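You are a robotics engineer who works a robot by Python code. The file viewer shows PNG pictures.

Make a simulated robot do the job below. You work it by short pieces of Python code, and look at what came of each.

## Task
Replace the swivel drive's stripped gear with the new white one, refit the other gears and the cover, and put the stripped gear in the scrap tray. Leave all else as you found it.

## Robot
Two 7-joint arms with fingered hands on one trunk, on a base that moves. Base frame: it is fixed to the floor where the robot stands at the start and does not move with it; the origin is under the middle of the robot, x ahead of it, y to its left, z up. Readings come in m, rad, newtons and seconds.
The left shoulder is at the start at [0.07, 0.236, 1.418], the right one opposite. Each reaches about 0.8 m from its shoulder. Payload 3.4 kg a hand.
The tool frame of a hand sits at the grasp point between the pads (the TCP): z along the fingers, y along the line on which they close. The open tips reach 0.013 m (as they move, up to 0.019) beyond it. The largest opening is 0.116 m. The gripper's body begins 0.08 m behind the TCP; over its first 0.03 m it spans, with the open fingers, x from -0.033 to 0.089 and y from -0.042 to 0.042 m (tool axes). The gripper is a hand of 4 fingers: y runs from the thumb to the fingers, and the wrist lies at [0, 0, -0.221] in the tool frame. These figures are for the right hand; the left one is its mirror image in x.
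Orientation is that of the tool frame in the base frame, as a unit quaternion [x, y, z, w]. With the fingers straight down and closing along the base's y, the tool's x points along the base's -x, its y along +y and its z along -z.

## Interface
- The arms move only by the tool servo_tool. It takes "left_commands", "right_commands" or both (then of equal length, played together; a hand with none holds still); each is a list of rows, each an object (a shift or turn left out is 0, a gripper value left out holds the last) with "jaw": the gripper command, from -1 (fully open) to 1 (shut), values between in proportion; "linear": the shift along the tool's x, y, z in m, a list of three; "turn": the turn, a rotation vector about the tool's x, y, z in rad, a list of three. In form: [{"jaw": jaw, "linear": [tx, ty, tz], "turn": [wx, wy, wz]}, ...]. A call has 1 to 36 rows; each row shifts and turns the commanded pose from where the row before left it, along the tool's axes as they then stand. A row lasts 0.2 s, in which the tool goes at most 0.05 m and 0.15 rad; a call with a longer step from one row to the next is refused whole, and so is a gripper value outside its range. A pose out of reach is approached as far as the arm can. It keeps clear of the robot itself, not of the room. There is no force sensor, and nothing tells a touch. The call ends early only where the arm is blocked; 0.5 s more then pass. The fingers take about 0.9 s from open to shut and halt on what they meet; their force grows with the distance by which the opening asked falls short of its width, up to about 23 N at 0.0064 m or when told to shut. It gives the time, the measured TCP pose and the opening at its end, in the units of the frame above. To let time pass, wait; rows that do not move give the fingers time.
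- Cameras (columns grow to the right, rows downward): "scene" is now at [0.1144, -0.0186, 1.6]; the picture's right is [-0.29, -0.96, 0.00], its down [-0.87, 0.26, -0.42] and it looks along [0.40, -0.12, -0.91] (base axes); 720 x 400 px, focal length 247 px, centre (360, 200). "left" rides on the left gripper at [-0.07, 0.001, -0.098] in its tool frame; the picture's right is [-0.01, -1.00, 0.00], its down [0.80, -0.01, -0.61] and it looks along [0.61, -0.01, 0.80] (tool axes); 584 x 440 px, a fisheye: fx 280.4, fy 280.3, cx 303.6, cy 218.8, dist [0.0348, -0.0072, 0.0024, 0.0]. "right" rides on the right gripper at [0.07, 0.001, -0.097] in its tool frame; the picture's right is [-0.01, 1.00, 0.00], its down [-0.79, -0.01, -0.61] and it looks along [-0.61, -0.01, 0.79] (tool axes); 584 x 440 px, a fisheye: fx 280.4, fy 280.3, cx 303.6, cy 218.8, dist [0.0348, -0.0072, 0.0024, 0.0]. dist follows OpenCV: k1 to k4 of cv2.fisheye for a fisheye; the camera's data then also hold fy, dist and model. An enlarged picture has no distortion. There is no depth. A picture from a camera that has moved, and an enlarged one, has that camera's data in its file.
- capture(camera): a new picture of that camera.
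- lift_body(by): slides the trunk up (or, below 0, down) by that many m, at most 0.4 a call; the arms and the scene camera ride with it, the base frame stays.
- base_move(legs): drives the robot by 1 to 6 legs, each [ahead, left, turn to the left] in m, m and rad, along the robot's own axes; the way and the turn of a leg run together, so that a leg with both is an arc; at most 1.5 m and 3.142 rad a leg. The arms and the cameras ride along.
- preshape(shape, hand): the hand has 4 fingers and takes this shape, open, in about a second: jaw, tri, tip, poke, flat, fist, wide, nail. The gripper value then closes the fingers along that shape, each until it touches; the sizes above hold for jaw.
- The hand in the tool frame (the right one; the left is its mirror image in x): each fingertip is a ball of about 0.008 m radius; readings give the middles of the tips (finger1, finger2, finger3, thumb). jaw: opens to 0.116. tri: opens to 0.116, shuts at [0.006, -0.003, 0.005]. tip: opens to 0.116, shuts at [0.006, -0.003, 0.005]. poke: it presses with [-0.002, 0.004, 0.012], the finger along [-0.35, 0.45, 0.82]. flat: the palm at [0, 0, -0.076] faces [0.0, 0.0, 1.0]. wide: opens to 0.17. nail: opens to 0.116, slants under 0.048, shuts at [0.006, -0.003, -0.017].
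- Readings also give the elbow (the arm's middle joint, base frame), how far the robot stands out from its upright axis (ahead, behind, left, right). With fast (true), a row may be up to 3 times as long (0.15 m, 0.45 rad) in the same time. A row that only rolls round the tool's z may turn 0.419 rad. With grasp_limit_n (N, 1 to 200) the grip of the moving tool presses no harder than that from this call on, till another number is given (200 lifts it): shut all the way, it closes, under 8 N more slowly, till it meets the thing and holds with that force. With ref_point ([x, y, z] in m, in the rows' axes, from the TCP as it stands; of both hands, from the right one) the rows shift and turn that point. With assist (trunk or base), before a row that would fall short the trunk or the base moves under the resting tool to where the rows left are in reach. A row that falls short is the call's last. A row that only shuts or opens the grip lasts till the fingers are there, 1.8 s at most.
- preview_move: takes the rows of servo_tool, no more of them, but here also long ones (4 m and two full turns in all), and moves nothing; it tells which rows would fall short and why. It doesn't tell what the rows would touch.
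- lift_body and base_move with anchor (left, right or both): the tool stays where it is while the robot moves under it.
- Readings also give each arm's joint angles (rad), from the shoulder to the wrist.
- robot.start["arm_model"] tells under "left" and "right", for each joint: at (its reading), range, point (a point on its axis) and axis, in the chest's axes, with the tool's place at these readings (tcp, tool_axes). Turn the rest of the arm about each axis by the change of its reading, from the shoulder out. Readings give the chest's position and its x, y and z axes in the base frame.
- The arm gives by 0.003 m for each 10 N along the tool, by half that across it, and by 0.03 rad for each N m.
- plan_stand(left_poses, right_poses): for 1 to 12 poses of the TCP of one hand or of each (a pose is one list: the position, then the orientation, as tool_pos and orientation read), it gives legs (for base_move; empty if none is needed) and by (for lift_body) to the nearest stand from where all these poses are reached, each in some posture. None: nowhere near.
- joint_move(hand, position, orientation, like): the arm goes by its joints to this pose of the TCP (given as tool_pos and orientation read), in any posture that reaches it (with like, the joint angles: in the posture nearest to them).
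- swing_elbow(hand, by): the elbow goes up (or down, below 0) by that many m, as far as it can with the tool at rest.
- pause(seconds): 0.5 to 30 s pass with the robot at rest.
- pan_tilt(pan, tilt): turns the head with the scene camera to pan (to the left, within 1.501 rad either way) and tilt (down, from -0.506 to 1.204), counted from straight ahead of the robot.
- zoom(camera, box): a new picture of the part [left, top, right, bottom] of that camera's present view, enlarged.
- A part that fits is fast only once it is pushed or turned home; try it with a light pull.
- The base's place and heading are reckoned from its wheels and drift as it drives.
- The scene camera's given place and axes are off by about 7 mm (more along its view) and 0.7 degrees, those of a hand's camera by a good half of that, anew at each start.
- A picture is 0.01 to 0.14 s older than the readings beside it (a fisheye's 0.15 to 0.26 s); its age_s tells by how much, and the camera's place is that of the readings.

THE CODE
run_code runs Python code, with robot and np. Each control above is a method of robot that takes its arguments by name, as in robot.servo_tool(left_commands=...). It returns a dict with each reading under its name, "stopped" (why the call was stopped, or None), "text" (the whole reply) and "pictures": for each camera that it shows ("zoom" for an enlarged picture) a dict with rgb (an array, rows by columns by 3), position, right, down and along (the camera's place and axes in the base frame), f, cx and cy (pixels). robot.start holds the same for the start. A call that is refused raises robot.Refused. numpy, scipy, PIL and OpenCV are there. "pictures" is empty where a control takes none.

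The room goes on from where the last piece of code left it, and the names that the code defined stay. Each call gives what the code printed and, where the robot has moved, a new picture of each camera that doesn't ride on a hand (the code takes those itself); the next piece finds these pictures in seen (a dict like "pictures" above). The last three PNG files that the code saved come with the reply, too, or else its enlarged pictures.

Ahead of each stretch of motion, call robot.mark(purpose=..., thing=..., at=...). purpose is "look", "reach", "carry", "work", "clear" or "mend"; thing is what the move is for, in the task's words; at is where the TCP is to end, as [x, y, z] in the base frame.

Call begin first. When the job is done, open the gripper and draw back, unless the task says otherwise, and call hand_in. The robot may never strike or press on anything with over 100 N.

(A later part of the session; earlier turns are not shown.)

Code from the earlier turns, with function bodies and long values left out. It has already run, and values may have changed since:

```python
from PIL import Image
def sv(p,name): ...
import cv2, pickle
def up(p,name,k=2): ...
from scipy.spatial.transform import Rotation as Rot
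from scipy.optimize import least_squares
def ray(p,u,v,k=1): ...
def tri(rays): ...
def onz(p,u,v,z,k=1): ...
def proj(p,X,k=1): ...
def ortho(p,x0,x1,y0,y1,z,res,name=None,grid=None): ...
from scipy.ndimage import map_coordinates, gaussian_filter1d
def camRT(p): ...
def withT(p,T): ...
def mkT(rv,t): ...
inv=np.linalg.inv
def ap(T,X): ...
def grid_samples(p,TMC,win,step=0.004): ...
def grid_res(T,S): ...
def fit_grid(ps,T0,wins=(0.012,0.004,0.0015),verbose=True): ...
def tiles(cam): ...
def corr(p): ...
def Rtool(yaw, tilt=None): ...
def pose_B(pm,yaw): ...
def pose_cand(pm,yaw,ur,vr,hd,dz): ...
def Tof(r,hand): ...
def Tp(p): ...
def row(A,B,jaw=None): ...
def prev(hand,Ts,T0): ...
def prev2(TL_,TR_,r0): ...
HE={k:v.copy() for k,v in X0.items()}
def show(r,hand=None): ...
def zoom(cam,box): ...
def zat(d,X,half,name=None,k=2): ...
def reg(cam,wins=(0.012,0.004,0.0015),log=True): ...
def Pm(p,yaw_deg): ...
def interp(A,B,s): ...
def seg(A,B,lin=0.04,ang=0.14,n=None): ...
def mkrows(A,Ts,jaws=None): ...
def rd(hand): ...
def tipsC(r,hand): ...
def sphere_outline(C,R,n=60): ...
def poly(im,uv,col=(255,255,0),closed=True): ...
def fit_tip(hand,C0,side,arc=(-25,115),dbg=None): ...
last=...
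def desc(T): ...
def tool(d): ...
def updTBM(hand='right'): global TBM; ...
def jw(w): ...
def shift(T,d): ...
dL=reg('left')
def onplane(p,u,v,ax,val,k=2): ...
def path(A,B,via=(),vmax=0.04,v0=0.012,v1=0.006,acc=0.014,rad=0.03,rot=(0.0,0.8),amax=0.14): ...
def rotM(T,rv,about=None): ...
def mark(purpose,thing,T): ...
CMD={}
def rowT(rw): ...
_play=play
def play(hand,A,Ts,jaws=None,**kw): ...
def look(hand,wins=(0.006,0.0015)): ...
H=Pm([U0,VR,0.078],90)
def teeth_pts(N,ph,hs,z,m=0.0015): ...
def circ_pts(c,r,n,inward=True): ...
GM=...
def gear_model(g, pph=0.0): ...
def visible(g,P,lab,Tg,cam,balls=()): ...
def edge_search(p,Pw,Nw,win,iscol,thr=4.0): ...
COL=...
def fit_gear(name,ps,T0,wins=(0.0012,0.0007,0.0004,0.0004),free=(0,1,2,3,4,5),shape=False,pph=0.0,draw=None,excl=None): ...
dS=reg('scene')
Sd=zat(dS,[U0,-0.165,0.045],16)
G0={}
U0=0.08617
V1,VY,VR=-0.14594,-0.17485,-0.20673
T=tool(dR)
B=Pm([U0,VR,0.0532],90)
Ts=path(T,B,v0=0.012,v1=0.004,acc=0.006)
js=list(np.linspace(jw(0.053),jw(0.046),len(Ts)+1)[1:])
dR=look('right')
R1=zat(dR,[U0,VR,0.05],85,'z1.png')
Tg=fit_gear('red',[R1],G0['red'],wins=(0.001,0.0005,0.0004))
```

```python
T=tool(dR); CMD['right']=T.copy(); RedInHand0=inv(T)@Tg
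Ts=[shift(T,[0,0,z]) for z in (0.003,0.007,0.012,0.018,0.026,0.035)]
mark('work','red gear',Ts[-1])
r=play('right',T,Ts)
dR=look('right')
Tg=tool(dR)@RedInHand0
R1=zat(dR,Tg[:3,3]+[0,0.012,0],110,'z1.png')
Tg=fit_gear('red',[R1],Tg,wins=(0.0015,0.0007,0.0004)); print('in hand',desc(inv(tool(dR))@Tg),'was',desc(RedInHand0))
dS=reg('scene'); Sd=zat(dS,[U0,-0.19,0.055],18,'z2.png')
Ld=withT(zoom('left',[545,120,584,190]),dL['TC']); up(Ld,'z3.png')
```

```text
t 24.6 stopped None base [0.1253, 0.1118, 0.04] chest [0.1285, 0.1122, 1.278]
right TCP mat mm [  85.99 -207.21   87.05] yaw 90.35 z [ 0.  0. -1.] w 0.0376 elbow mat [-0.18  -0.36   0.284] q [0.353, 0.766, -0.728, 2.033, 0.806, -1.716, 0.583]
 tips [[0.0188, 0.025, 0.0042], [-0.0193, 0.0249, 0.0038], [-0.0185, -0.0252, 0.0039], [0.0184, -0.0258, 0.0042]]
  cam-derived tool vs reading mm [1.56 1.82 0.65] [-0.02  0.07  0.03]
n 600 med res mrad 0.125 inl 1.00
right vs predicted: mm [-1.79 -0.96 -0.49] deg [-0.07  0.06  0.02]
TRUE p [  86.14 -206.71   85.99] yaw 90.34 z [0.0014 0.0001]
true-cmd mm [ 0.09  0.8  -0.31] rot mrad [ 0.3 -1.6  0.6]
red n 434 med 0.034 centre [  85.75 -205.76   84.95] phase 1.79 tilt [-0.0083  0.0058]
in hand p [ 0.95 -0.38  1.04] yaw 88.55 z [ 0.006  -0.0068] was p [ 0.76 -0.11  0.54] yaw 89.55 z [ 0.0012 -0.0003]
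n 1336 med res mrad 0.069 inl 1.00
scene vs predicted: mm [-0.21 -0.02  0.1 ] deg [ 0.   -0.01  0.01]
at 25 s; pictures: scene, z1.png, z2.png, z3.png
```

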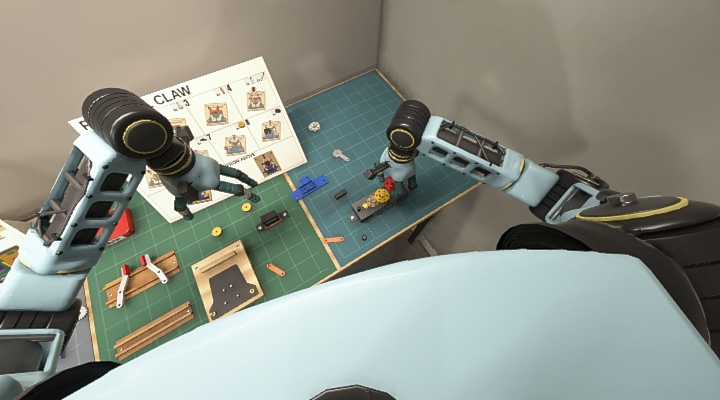

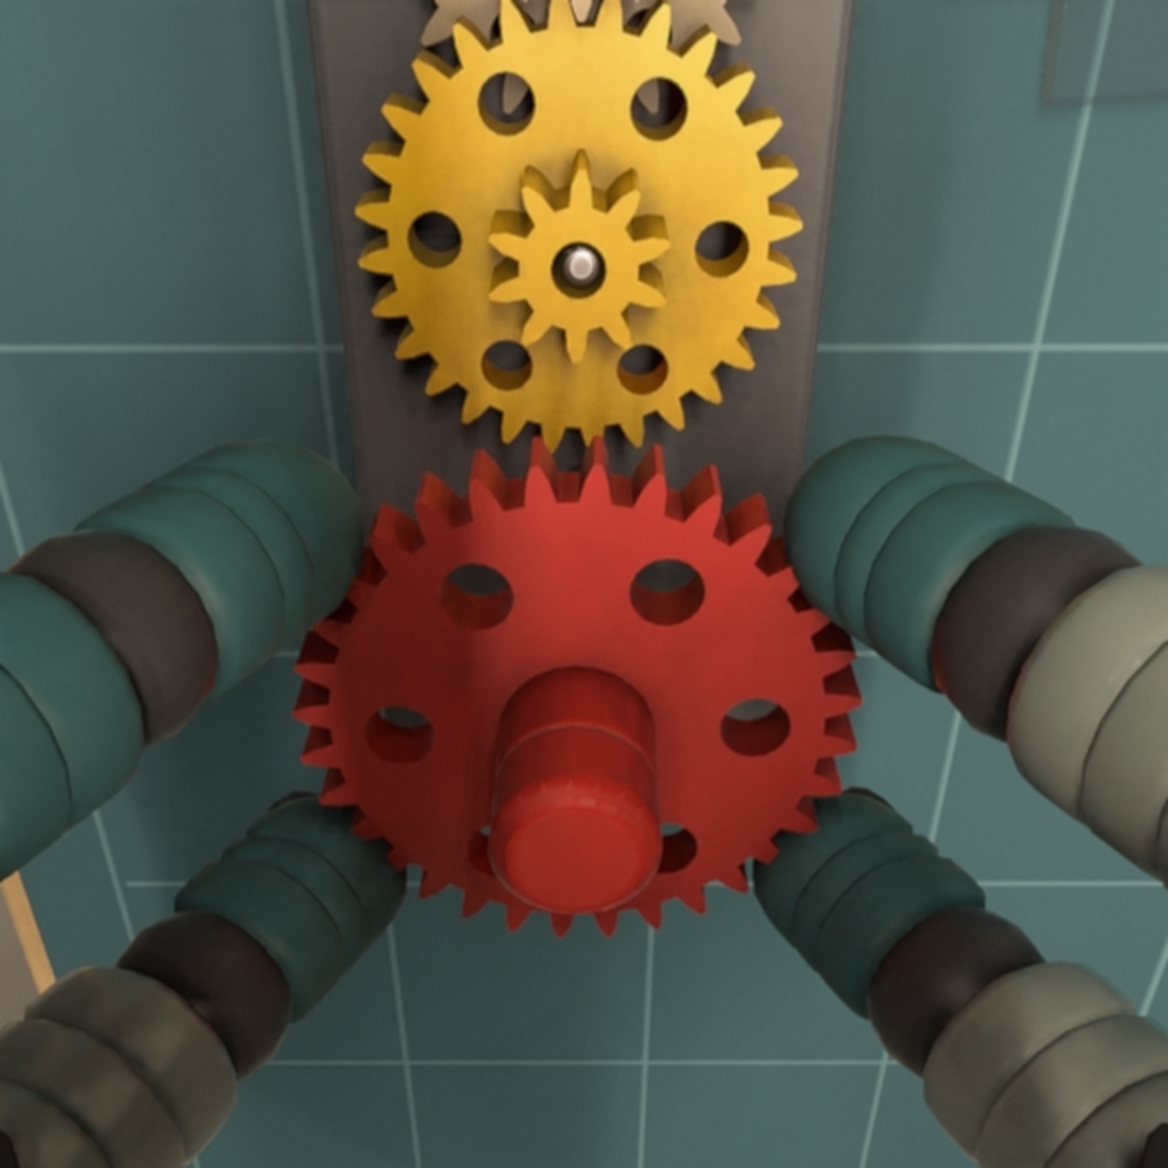

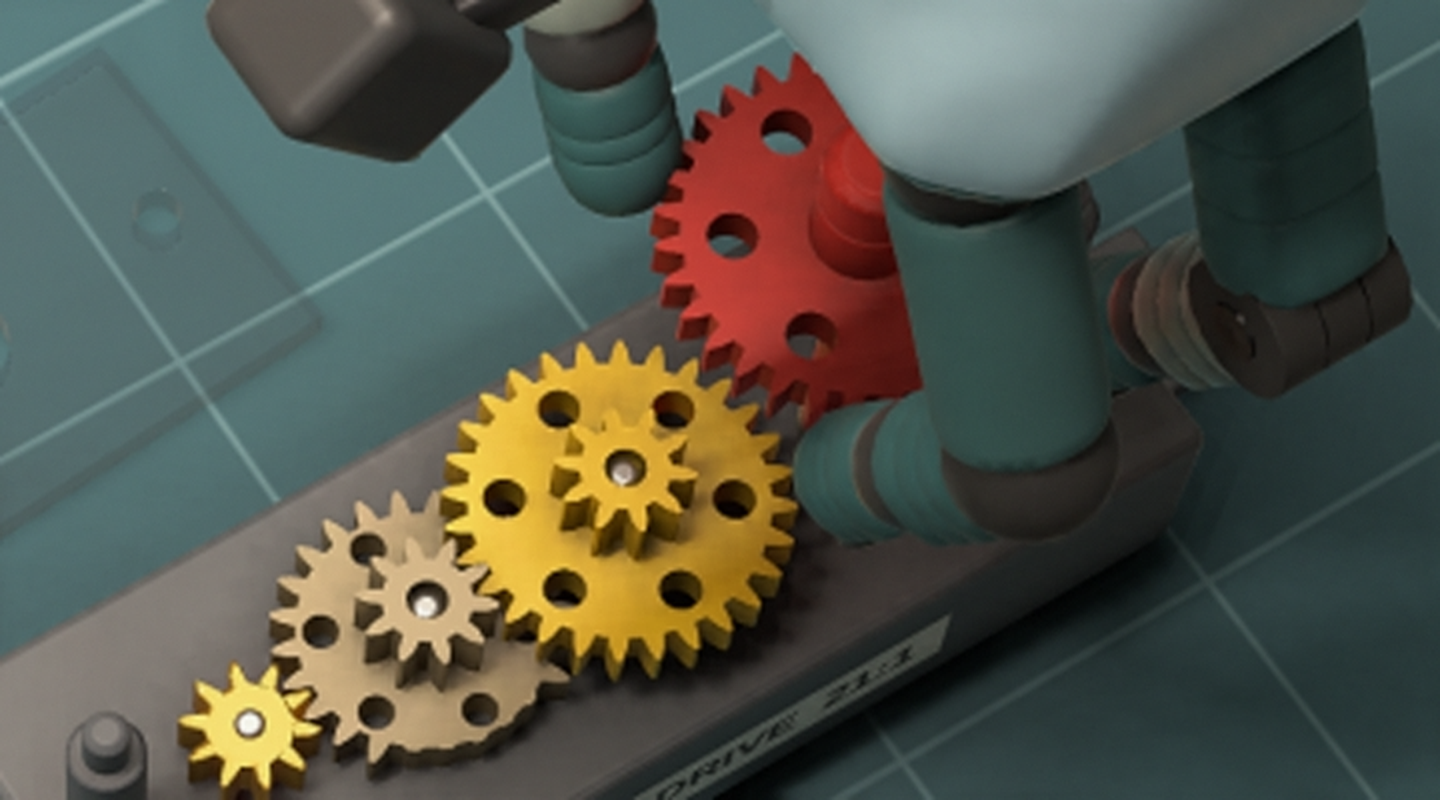

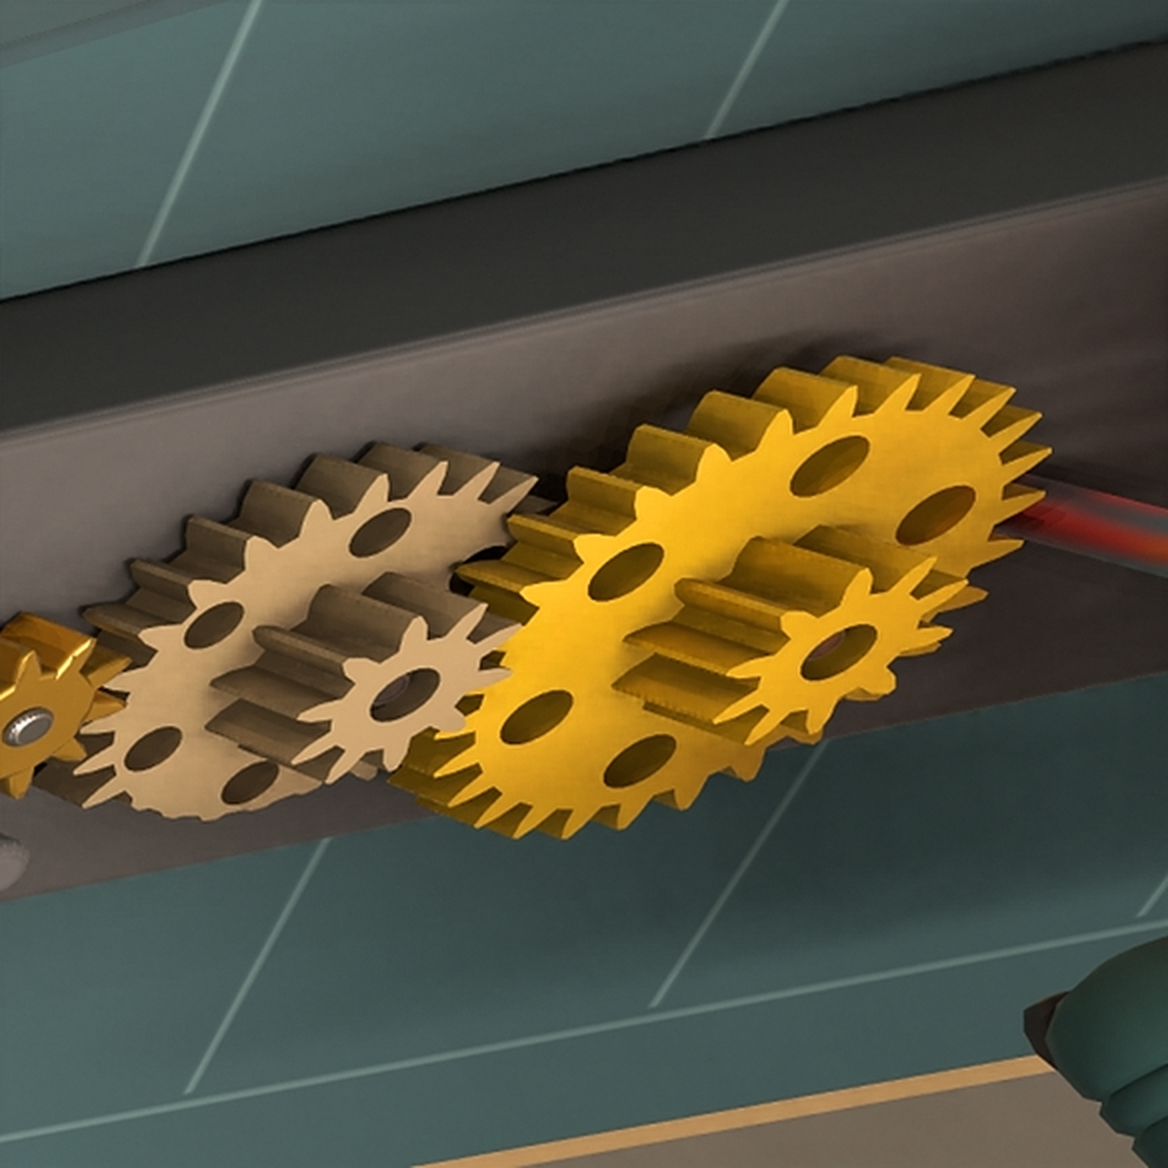

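```python
C=CMD['right']
B=Pm([0.19,-0.285,0.0125],90)
Ts=path(C,B,via=[[0.185,-0.28,0.088]],vmax=0.035,v0=0.010,v1=0.004,acc=0.009,rad=0.04)
print(np.array([t[:3,3] for t in Ts])*1000)
mark('carry','red gear',B)
r=play('right',C,Ts+[B,B,B],[None]*len(Ts)+[None,jw(0.042),jw(0.048)])
dR=look('right')
R1=zat(dR,[0.19,-0.285,0.006],90,'z1.png')
RedMat=fit_gear('red',[R1],mkT([0,0,0.03],[0.19,-0.284,0.006]),wins=(0.002,0.0012,0.0007,0.0004))
```

```text
[[  93.6145 -213.0524   86.4319]
 [ 107.9868 -223.5813   86.6785]
 [ 129.167  -239.0976   87.0419]
 [ 155.6408 -258.4942   87.3636]
 [ 179.4342 -276.1414   75.5379]
 [ 187.5665 -282.5724   48.9115]
 [ 188.9488 -283.9488   28.373 ]
 [ 189.7527 -284.7527   16.2348]
 [ 190.     -285.       12.5   ]]
t 27.9 stopped None base [0.1254, 0.1118, 0.04] chest [0.1286, 0.1105, 1.2782]
right TCP mat mm [ 189.46 -284.27   14.55] yaw 89.78 z [ 0.0024 -0.0032 -1.    ] w 0.0472 elbow mat [-0.11  -0.326  0.28 ] q [0.581, 0.557, -0.763, 1.328, 0.773, -1.485, 0.209]
 tips [[0.0191, 0.0309, 0.005], [-0.0193, 0.0306, 0.0043], [-0.0191, -0.0313, 0.0042], [0.0197, -0.0313, 0.0044]]
  cam-derived tool vs reading mm [0.34 0.83 0.09] [ 0.01  0.04 -0.06]
n 371 med res mrad 0.151 inl 0.96
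right vs predicted: mm [-0.95 -0.49  0.05] deg [ 0.03 -0.05 -0.04]
TRUE p [ 189.24 -284.38   14.48] yaw 89.84 z [ 0.0011 -0.0021]
true-cmd mm [-0.76  0.62  1.98] rot mrad [-2.1 -1.2 -2.8]
red n 95 med 0.094 centre [ 189.75 -282.77    7.91] phase 1.14 tilt [ 0.0103 -0.0411]
at 28 s; pictures: scene, z1.png
```

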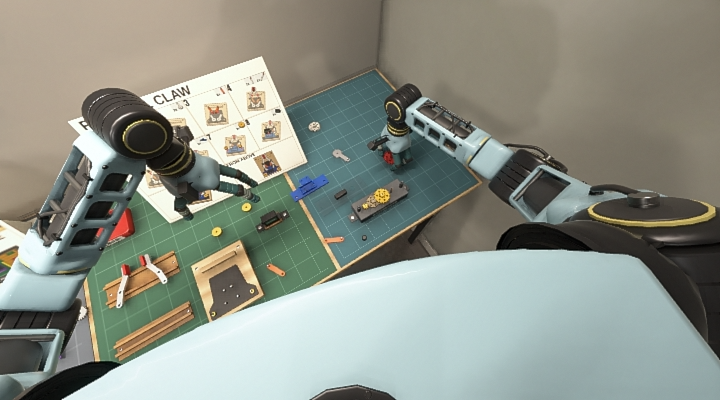

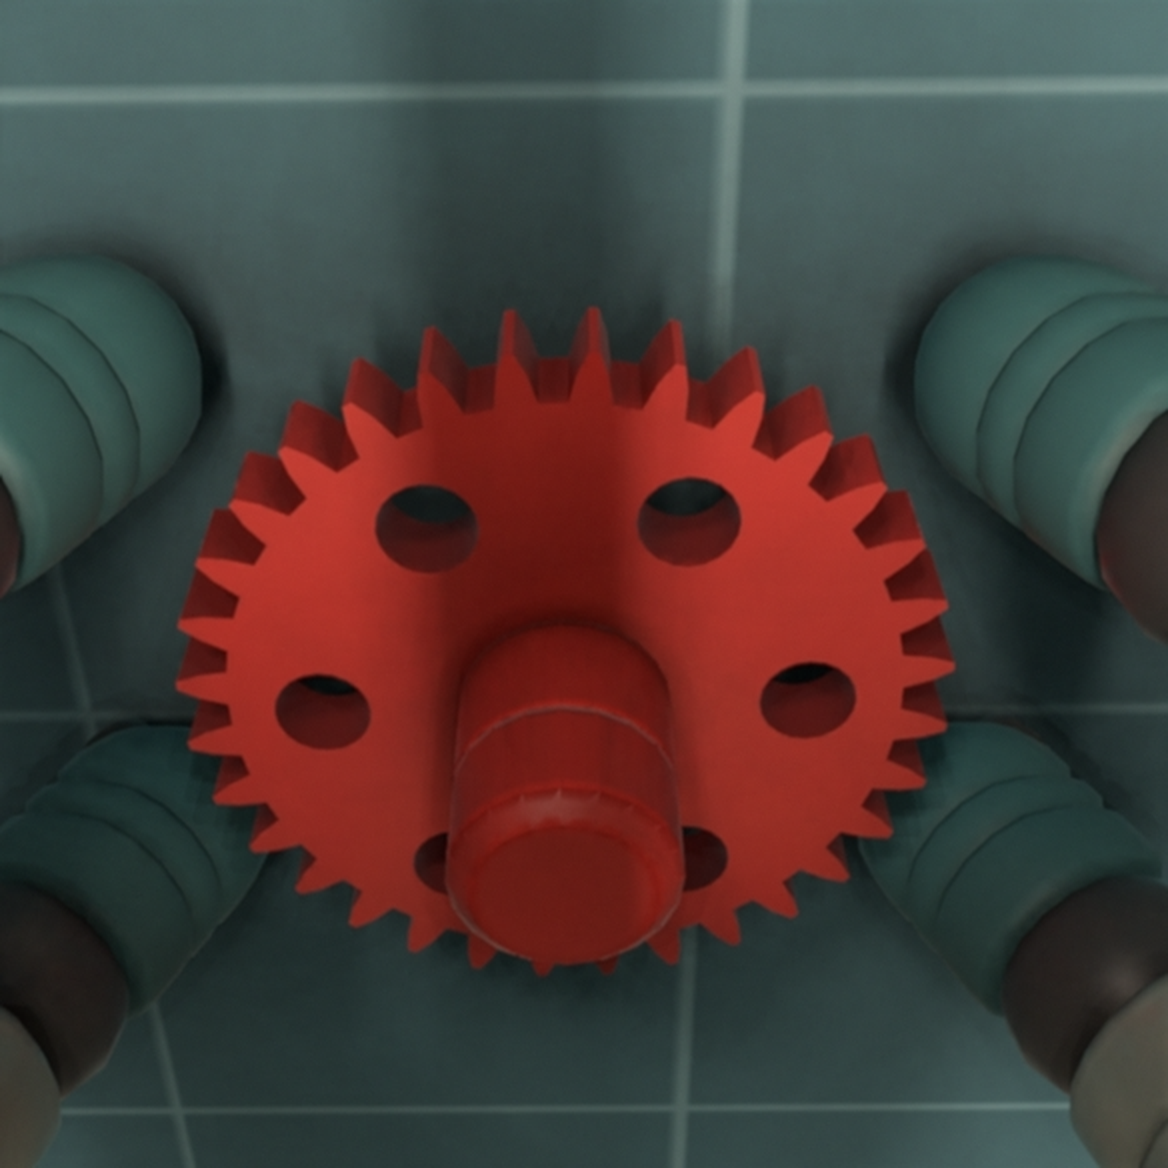

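```python
def coarse(name,p,T0,rng=0.004,prng=None,step=0.0005,pph=0.0,phases=None):
    g=GM[name]; P,Nn,lab=gear_model(g,pph); ok=visible(g,P,lab,T0,p['position']); P=P[ok][::2];Nn=Nn[ok][::2]
    f=cv2.GaussianBlur(p['rgb'].astype(np.float32),(0,0),1.0)
    if name=='red': m=np.clip((f[...,0]-1.5*f[...,1])/100,0,1)
    elif name=='yel': m=np.clip((f[...,0]-1.5*f[...,2])/150,0,1)
    else: m=np.clip((f[...,0]-70)/130,0,1)
    H,W=m.shape; best=(-1e9,None)
    for ph in (phases if phases is not None else np.radians(np.arange(-4,4.1,1))):
        T=T0@mkT([0,0,ph],[0,0,0]); A=ap(T,P-0.0005*Nn); B=ap(T,P+0.0005*Nn)
        for dx in np.arange(-rng,rng+1e-9,step):
            for dy in np.arange(-rng,rng+1e-9,step):
                a=proj(p,A+[dx,dy,0]).astype(int); b=proj(p,B+[dx,dy,0]).astype(int)
                s=(m[np.clip(a[:,1],0,H-1),np.clip(a[:,0],0,W-1)]-m[np.clip(b[:,1],0,H-1),np.clip(b[:,0],0,W-1)]).mean()
                if s>best[0]: best=(s,shift(T,[dx,dy,0]))
    print('coarse %.3f'%best[0],desc(best[1])); return best[1]
T0=coarse('red',R1,mkT([0,0,0.0],[0.19,-0.284,0.006]))
RedMat=fit_gear('red',[R1],T0,wins=(0.0008,0.0005,0.0004,0.0003))
dbg=[]
for i,Cc in enumerate(tipsC(last,'right')):
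    if i in(1,2): continue
    a,al,D,e=fit_tip('right',Cc,np.sign(Cc[0]),arc=(-30,75),dbg=dbg)
    X=a*0.0079/np.sin(al); print(i,'tool',ap(HE['right'],X)*1000,'mat',ap(dR['TC'],X)*1000,e)
dS=reg('scene'); Sd=zat(dS,[0.19,-0.285,0.01],16,'z2.png')
Sd2=zat(dS,[U0,-0.19,0.045],14,'z3.png')
```

```text
coarse 0.044 p [ 187.  -284.5    6. ] yaw 1.00 z [0. 0.]
red n 63 med 0.063 centre [ 187.02 -284.08    6.6 ] phase 0.76 tilt [0.0043 0.0027]
0 tool [18.9317 30.448   4.5091] mat [ 219.7484 -265.5381    9.9634] 0.2694927974894526
3 tool [ 19.4059 -31.5484   4.5325] mat [ 157.7536 -264.8914    9.8675] 0.25050164396665103
n 1431 med res mrad 0.057 inl 1.00
scene vs predicted: mm [-0.04 -0.05  0.03] deg [-0.   -0.01  0.  ]
at 28 s; pictures: z2.png, z3.png
```

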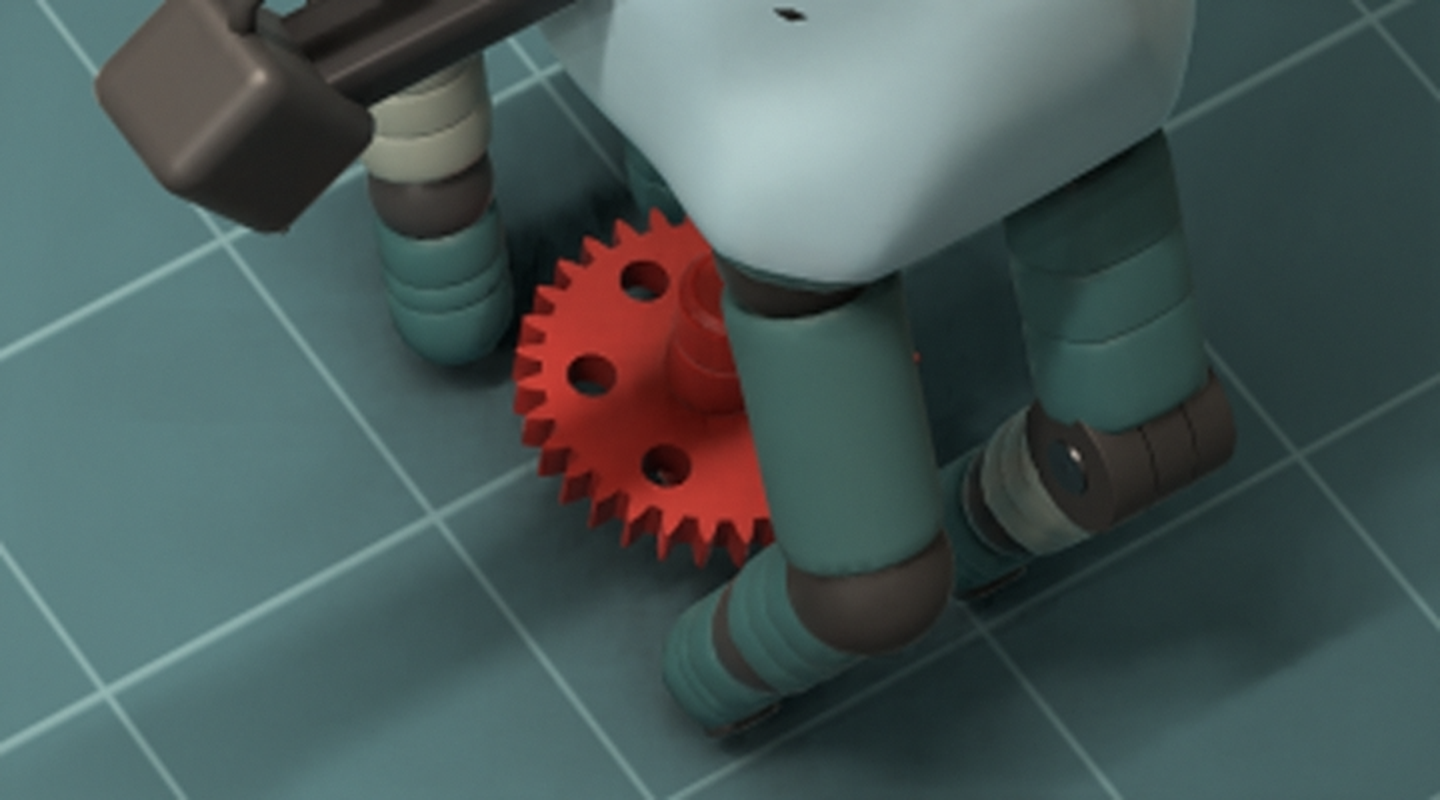

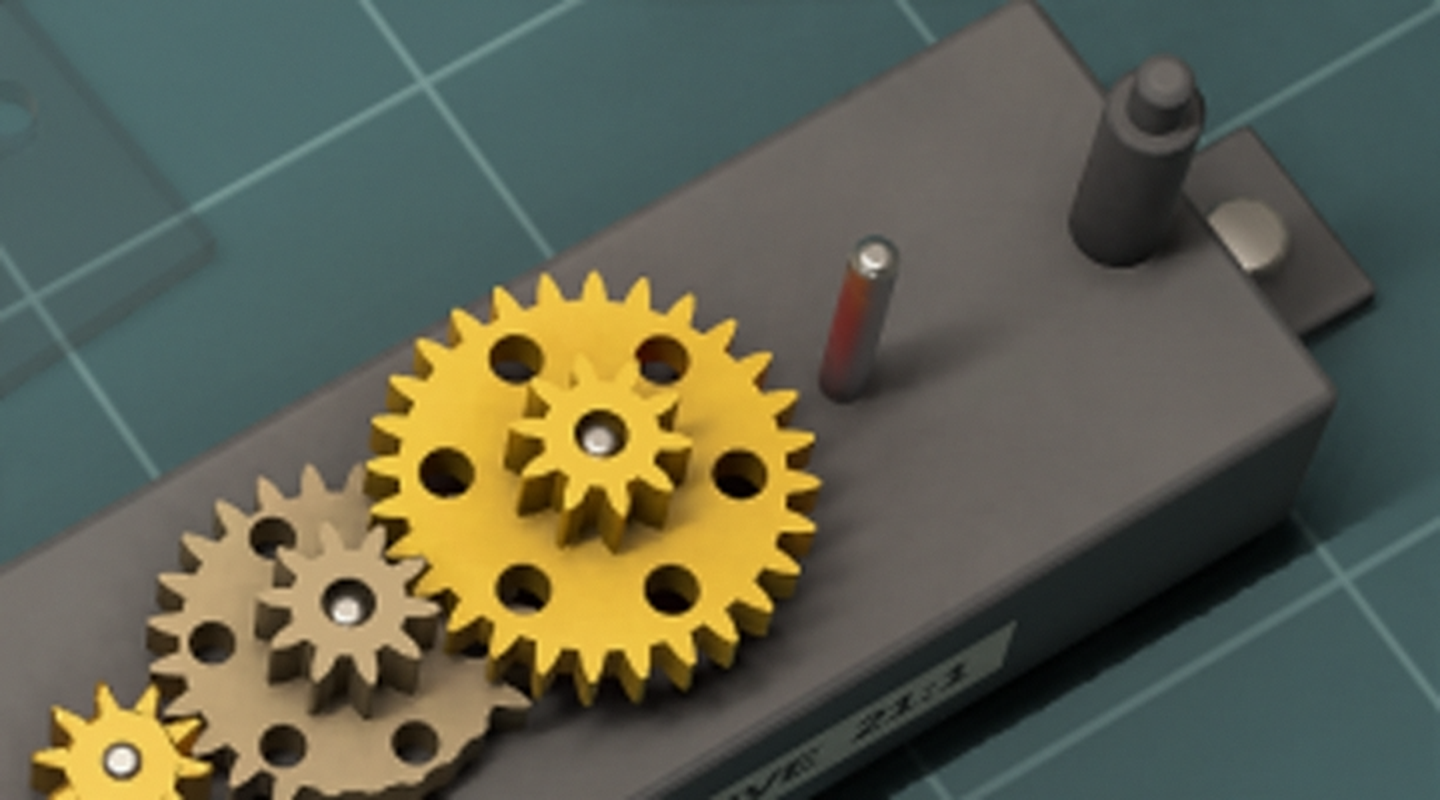

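```python
for o in ([(R1,426,528,2),(Sd,666,465,2)],[(R1,689,521,2),(Sd,590,373,2)],[(R1,808,700,2),(Sd,644,279,2)]):
    print(*[a*1000 for a in tri([ray(*a) for a in o])])
X=tri([ray(R1,426,528,2),ray(Sd,666,465,2)])[0]
c=(onz(R1,323,712,X[2],2)+onz(R1,808,700,X[2],2))/2; print(c)
RedMat=fit_gear('red',[R1],mkT([0,0,0.02],c),wins=(0.0008,0.0005,0.0004,0.0003),draw='z1.png')
t=onz(R1,594,351,RedMat[2,3],2); print('tooth top',t*1000,'foot',onplane(R1,594,307,1,t[1])*1000)
print('red shaft top',onplane(Sd2,875,257,0,U0)*1000,'foot',onplane(Sd2,843,383,0,U0)*1000)
print(fit_gear('yel',[Sd2],G0['yel']@mkT([0,0,-0.035],[0,0,0]),free=(2,3,4))[:3,3]); print(fit_gear('g1',[Sd2],G0['g1'],free=(2,3,4))[:3,3])
```

```text
[ 180.7498 -269.4039   21.3868] [0.0359 0.0359]
[ 196.6481 -268.6968   22.0222] [0.0555 0.0555]
[ 204.986  -282.6748   21.5571] [0.104 0.104]
[ 0.1891 -0.283   0.0214]
red n 448 med 0.019 centre [ 189.05 -283.49   20.89] phase 1.27 tilt [-0.0003  0.0014]
tooth top [ 190.9222 -258.0442   20.8887] foot [ 191.0108 -258.0442   14.9185]
red shaft top [  86.17   -206.4792   57.911 ] foot [  86.17   -206.7922   29.607 ]
yel n 587 med 0.037 centre [  86.04 -174.73   43.6 ] phase -1.84 tilt [0. 0.]
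[ 0.086  -0.1747  0.0436]
g1 n 378 med 0.037 centre [  86.3  -145.96   36.49] phase -0.02 tilt [0. 0.]
[ 0.0863 -0.146   0.0365]
at 28 s; pictures: z1.png
```

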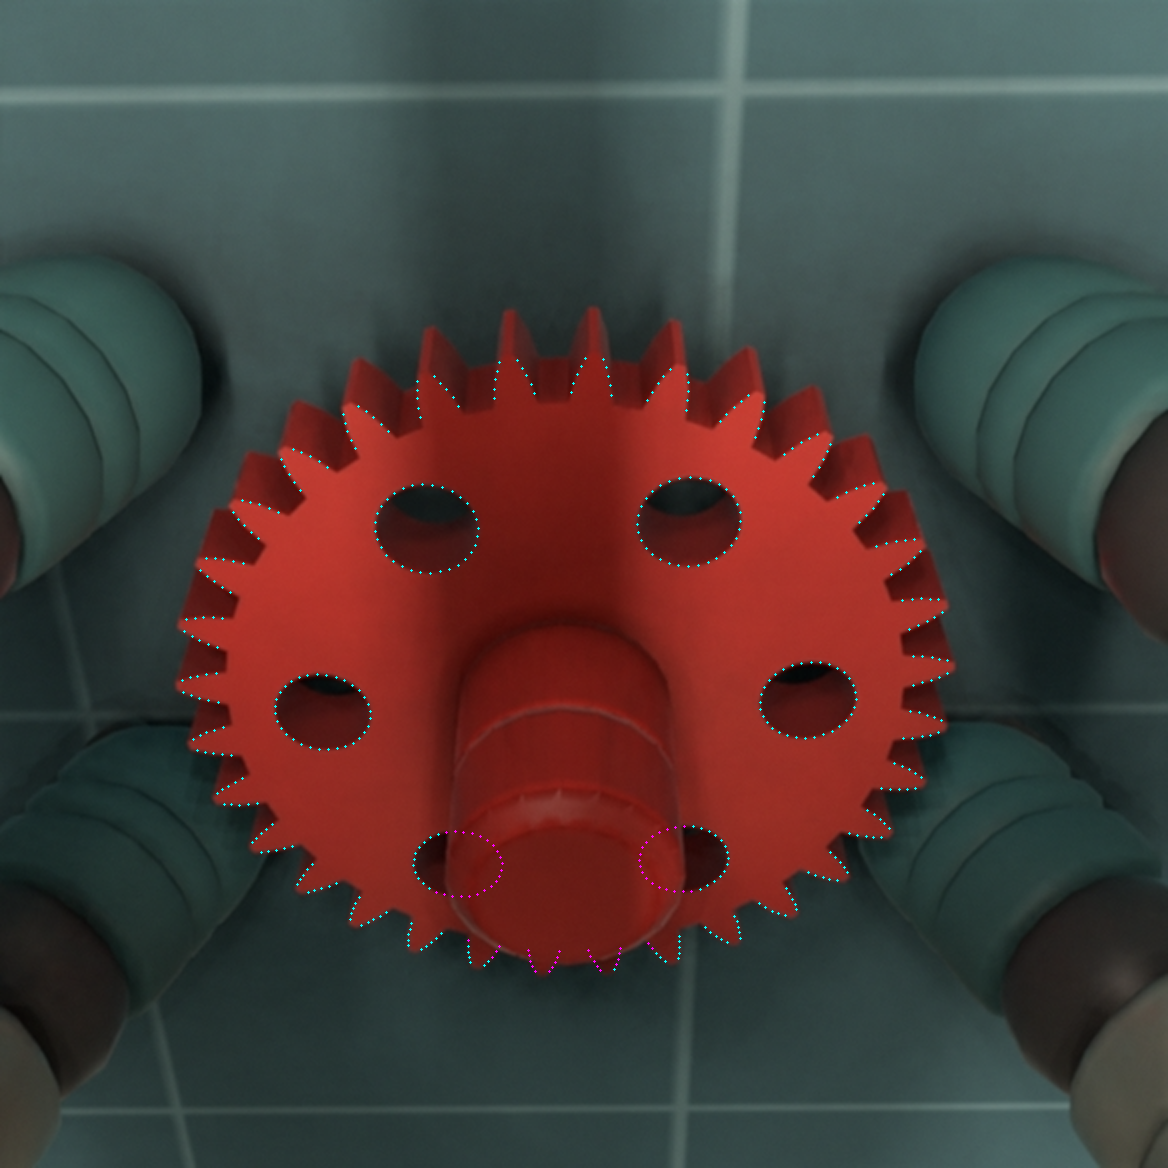

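```python
C=CMD['right']
H=Pm([U0,VY,0.0465],90)
mark('reach','yellow gear',H)
Hh=Pm([U0,VY,0.066],90)
Ts=path(C,Hh,via=[[0.19,-0.285,0.098],[U0+0.004,VY-0.004,0.100]],vmax=0.04,v0=0.006,v1=0.007,acc=0.012,rad=0.032)
print(np.array([t[:3,3] for t in Ts])*1000)
js=[jw(0.060),None,None,None,None,jw(0.054),jw(0.047)]; js+=[None]*(len(Ts)+2-len(js))
r=play('right',C,[C]+Ts+[Hh],js)
dR=look('right')
R1=zat(dR,[U0,VY,0.045],100,'z1.png')
Ty=fit_gear('yel',[R1],G0['yel']@mkT([0,0,-0.03],[0,0,0]))
dS=reg('scene'); Sd=zat(dS,[0.19,-0.285,0.02],14)
```

```text
[[ 190.     -285.       17.9434]
 [ 190.     -285.       34.2738]
 [ 190.     -285.       61.491 ]
 [ 181.4336 -275.8912   93.6246]
 [ 157.1439 -250.0639   98.6582]
 [ 132.2846 -223.6308   99.1563]
 [ 107.4272 -197.2018   99.3697]
 [  90.2834 -179.0552   88.6138]
 [  86.907  -175.587    72.2646]
 [  86.17   -174.85     66.    ]]
t 31.0 stopped None base [0.1253, 0.1118, 0.04] chest [0.1284, 0.1116, 1.279]
right TCP mat mm [  85.4  -174.26   66.55] yaw 89.78 z [ 0.0024 -0.0032 -1.    ] w 0.0479 elbow mat [-0.172 -0.34   0.269] q [0.349, 0.681, -0.806, 1.998, 0.719, -1.7, 0.641]
 tips [[0.0193, 0.0319, 0.0034], [-0.0193, 0.0306, 0.0043], [-0.0195, -0.0323, 0.0034], [0.0182, -0.0315, 0.0042]]
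  cam-derived tool vs reading mm [-0.05  1.51  1.67] [0.13 0.1  0.03]
n 586 med res mrad 0.125 inl 1.00
right vs predicted: mm [-1.18 -0.05  0.96] deg [-0.1   0.06 -0.04]
TRUE p [  85.87 -174.54   65.97] yaw 89.82 z [ 0.0006 -0.0032]
true-cmd mm [-0.3   0.31 -0.03] rot mrad [-3.2 -0.6 -3.2]
yel n 574 med 0.030 centre [  85.97 -174.73   43.75] phase -1.82 tilt [0.0001 0.0015]
n 1238 med res mrad 0.068 inl 1.00
scene vs predicted: mm [-0.13 -0.14  0.02] deg [ 0.   -0.01  0.01]
at 31 s; pictures: scene, z1.png
```

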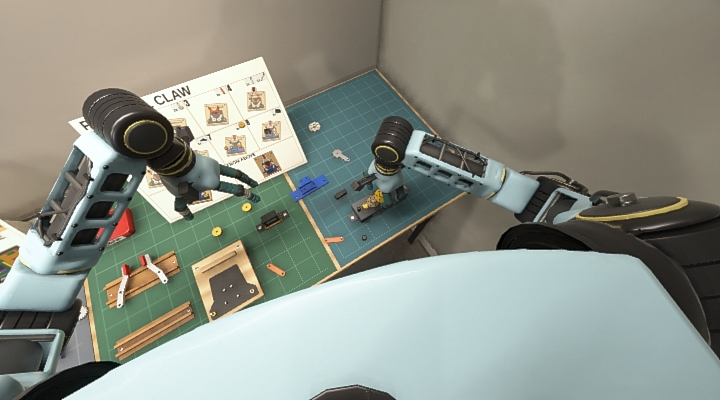

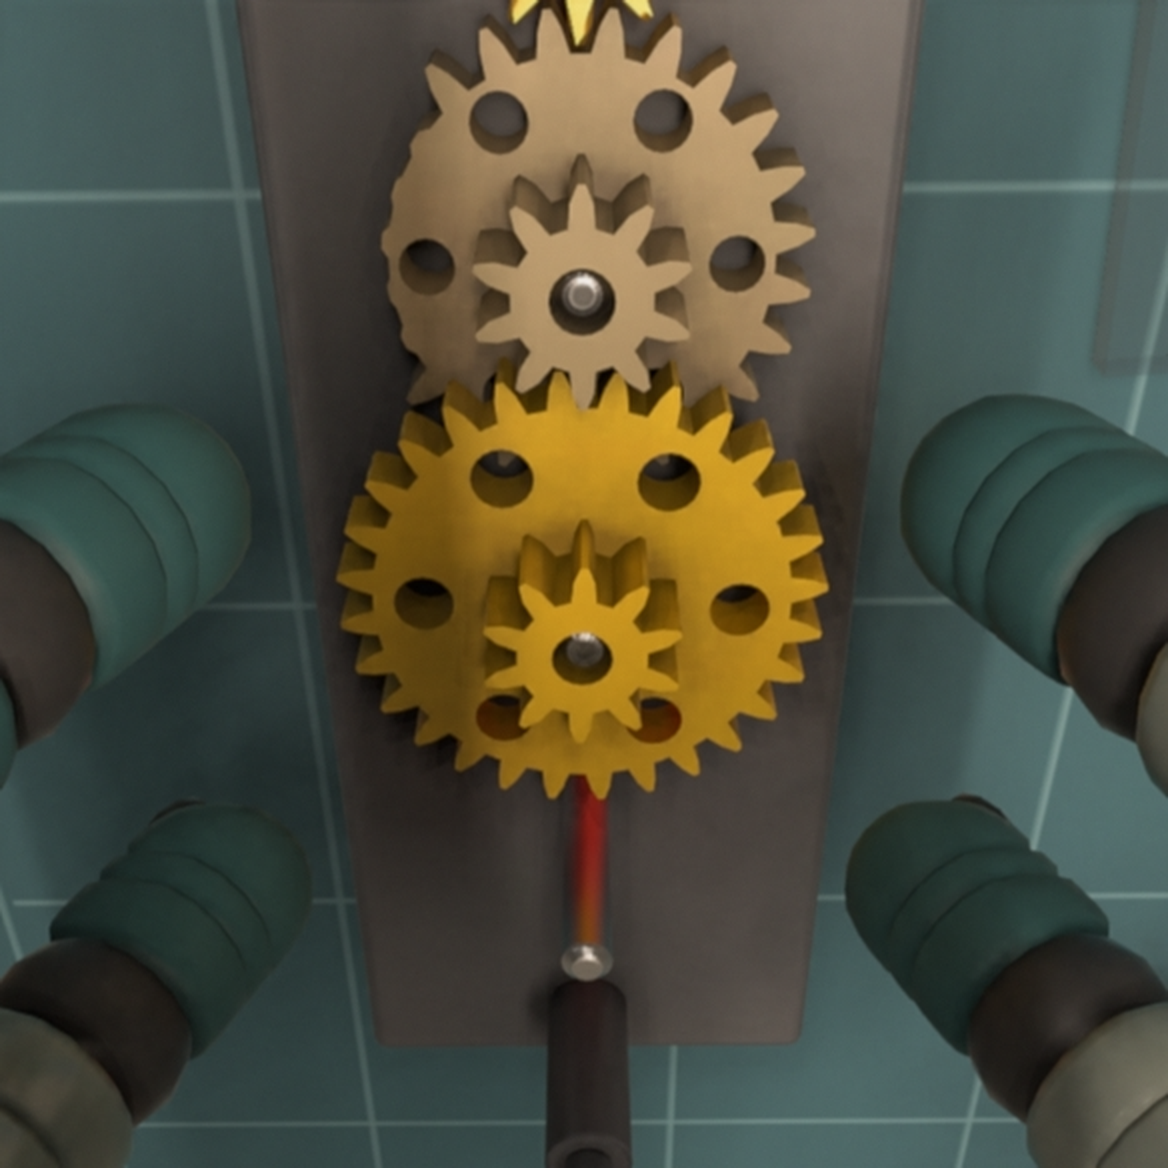

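```python
up(zat(dS,[0.19,-0.285,0.02],22),'z2.png',1)
C=CMD['right']; B=Pm([U0+0.0002,VY-0.0002,0.047],90.15)
Ts=path(C,B,v0=0.010,v1=0.004,acc=0.006)
js=list(np.linspace(jw(0.047),jw(0.039),len(Ts)+1)[1:])
r=play('right',C,Ts+[B,B,B],js+[jw(0.034),jw(0.028),None],grasp_limit_n=10)
dR=look('right')
R1=zat(dR,[U0,VY,0.045],85,'z1.png')
Ty=fit_gear('yel',[R1],Ty); YelInHand=inv(tool(dR))@Ty; print(desc(YelInHand))
```

```text
t 33.6 stopped None base [0.1254, 0.1118, 0.04] chest [0.1279, 0.1117, 1.2792]
right TCP mat mm [  85.36 -174.77   51.15] yaw 89.78 z [ 0.004 -0.002 -1.   ] w 0.0261 elbow mat [-0.174 -0.34   0.269] q [0.333, 0.675, -0.82, 1.962, 0.695, -1.656, 0.627]
 tips [[0.0193, 0.0155, 0.002], [-0.0195, 0.0162, 0.0033], [-0.019, -0.0133, 0.0013], [0.0193, -0.0167, 0.0035]]
  cam-derived tool vs reading mm [-0.29  1.63 -0.07] [-0.08 -0.08  0.18]
n 591 med res mrad 0.147 inl 1.00
right vs predicted: mm [-0.81 -0.61 -1.51] deg [ 0.05 -0.   -0.17]
TRUE p [  86.17 -175.6    49.67] yaw 89.74 z [ 0.0036 -0.0027]
true-cmd mm [-0.2  -0.55  2.67] rot mrad [-2.7 -3.6 -7.2]
yel n 438 med 0.019 centre [  86.27 -174.82   43.73] phase 3.78 tilt [0.0235 0.0013]
p [0.8  0.07 5.94] yaw 85.95 z [-0.0012  0.027 ]
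at 34 s; pictures: scene, z2.png, z1.png
```

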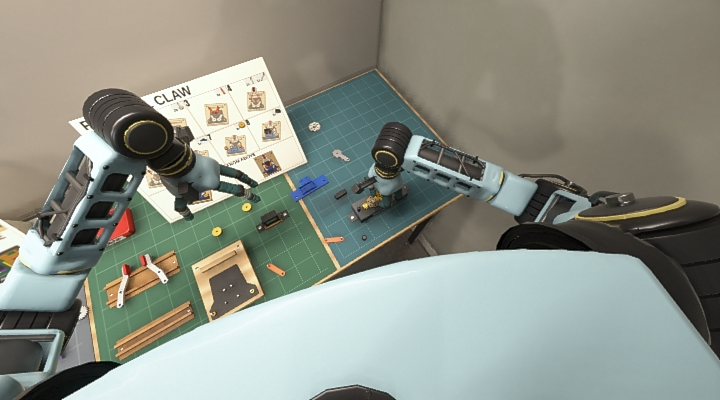

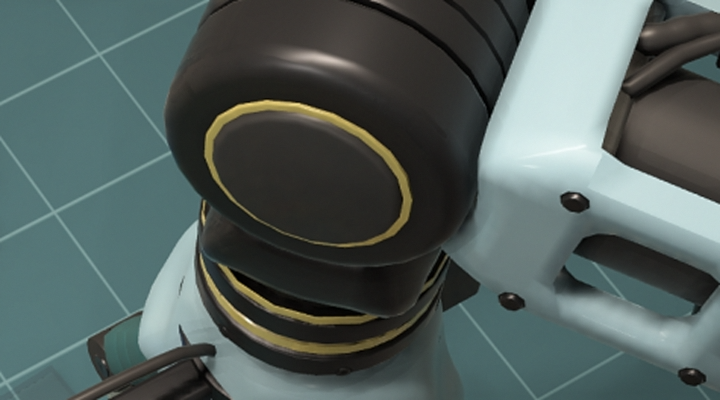

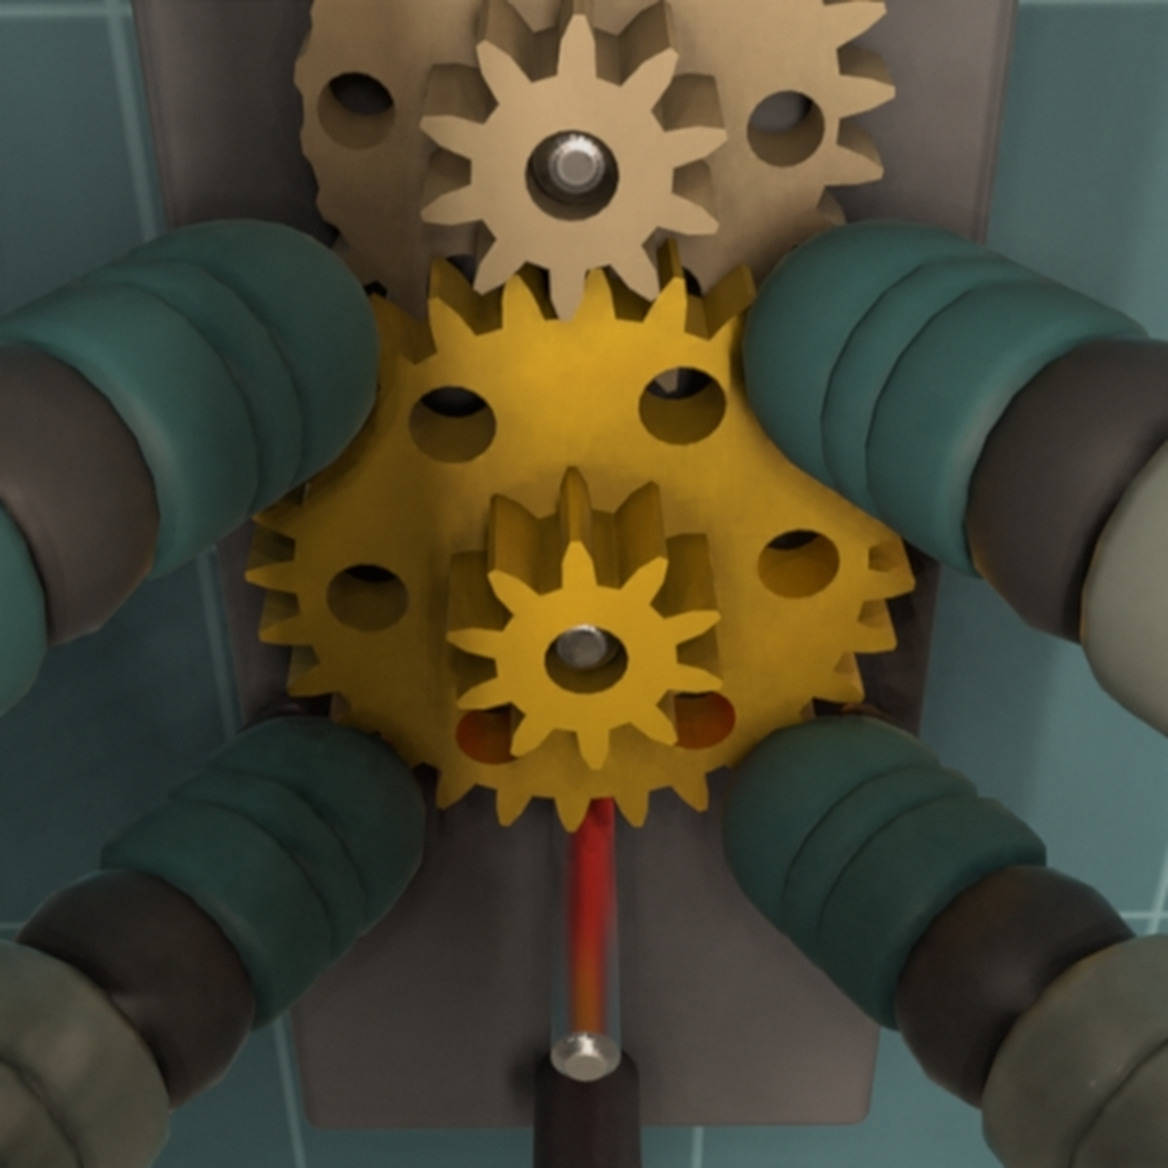

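```python
dbg=[]
for i,Cc in enumerate(tipsC(last,'right')):
    a,al,D,e=fit_tip('right',Cc,np.sign(Cc[0]),arc=(-20,80),dbg=dbg)
    X=a*0.0079/np.sin(al); print(i,'tool',ap(HE['right'],X)*1000,'in gear',ap(inv(Ty)@dR['TC'],X)*1000,e)
Image.fromarray(np.vstack([np.hstack(dbg[:2]),np.hstack(dbg[2:])])).save('z1.png')
Ld=withT(zoom('left',[545,115,584,190]),dL['TC']); up(Ld,'z2.png')
dS=reg('scene'); Sd=zat(dS,[U0,-0.165,0.045],14,'z3.png')
```

```text
0 tool [ 26.6521  15.0837 -15.3485] in gear [16.2192 24.7979 21.6498] 0.5881074136730169
1 tool [-18.6751  17.0929   2.7013] in gear [ 15.5092 -20.6143   3.7162] 0.28012260952797047
2 tool [-17.0367 -13.742    0.6271] in gear [-15.1778 -16.7996   4.9544] 0.9525815489284245
3 tool [  0.0009 -20.5817  47.2003] in gear [-19.5445   0.5323 -41.8073] 1.0267719743217996
n 1230 med res mrad 0.071 inl 1.00
scene vs predicted: mm [-0.26 -0.26  0.05] deg [ 0.   -0.02  0.01]
at 34 s; pictures: z1.png, z2.png, z3.png
```

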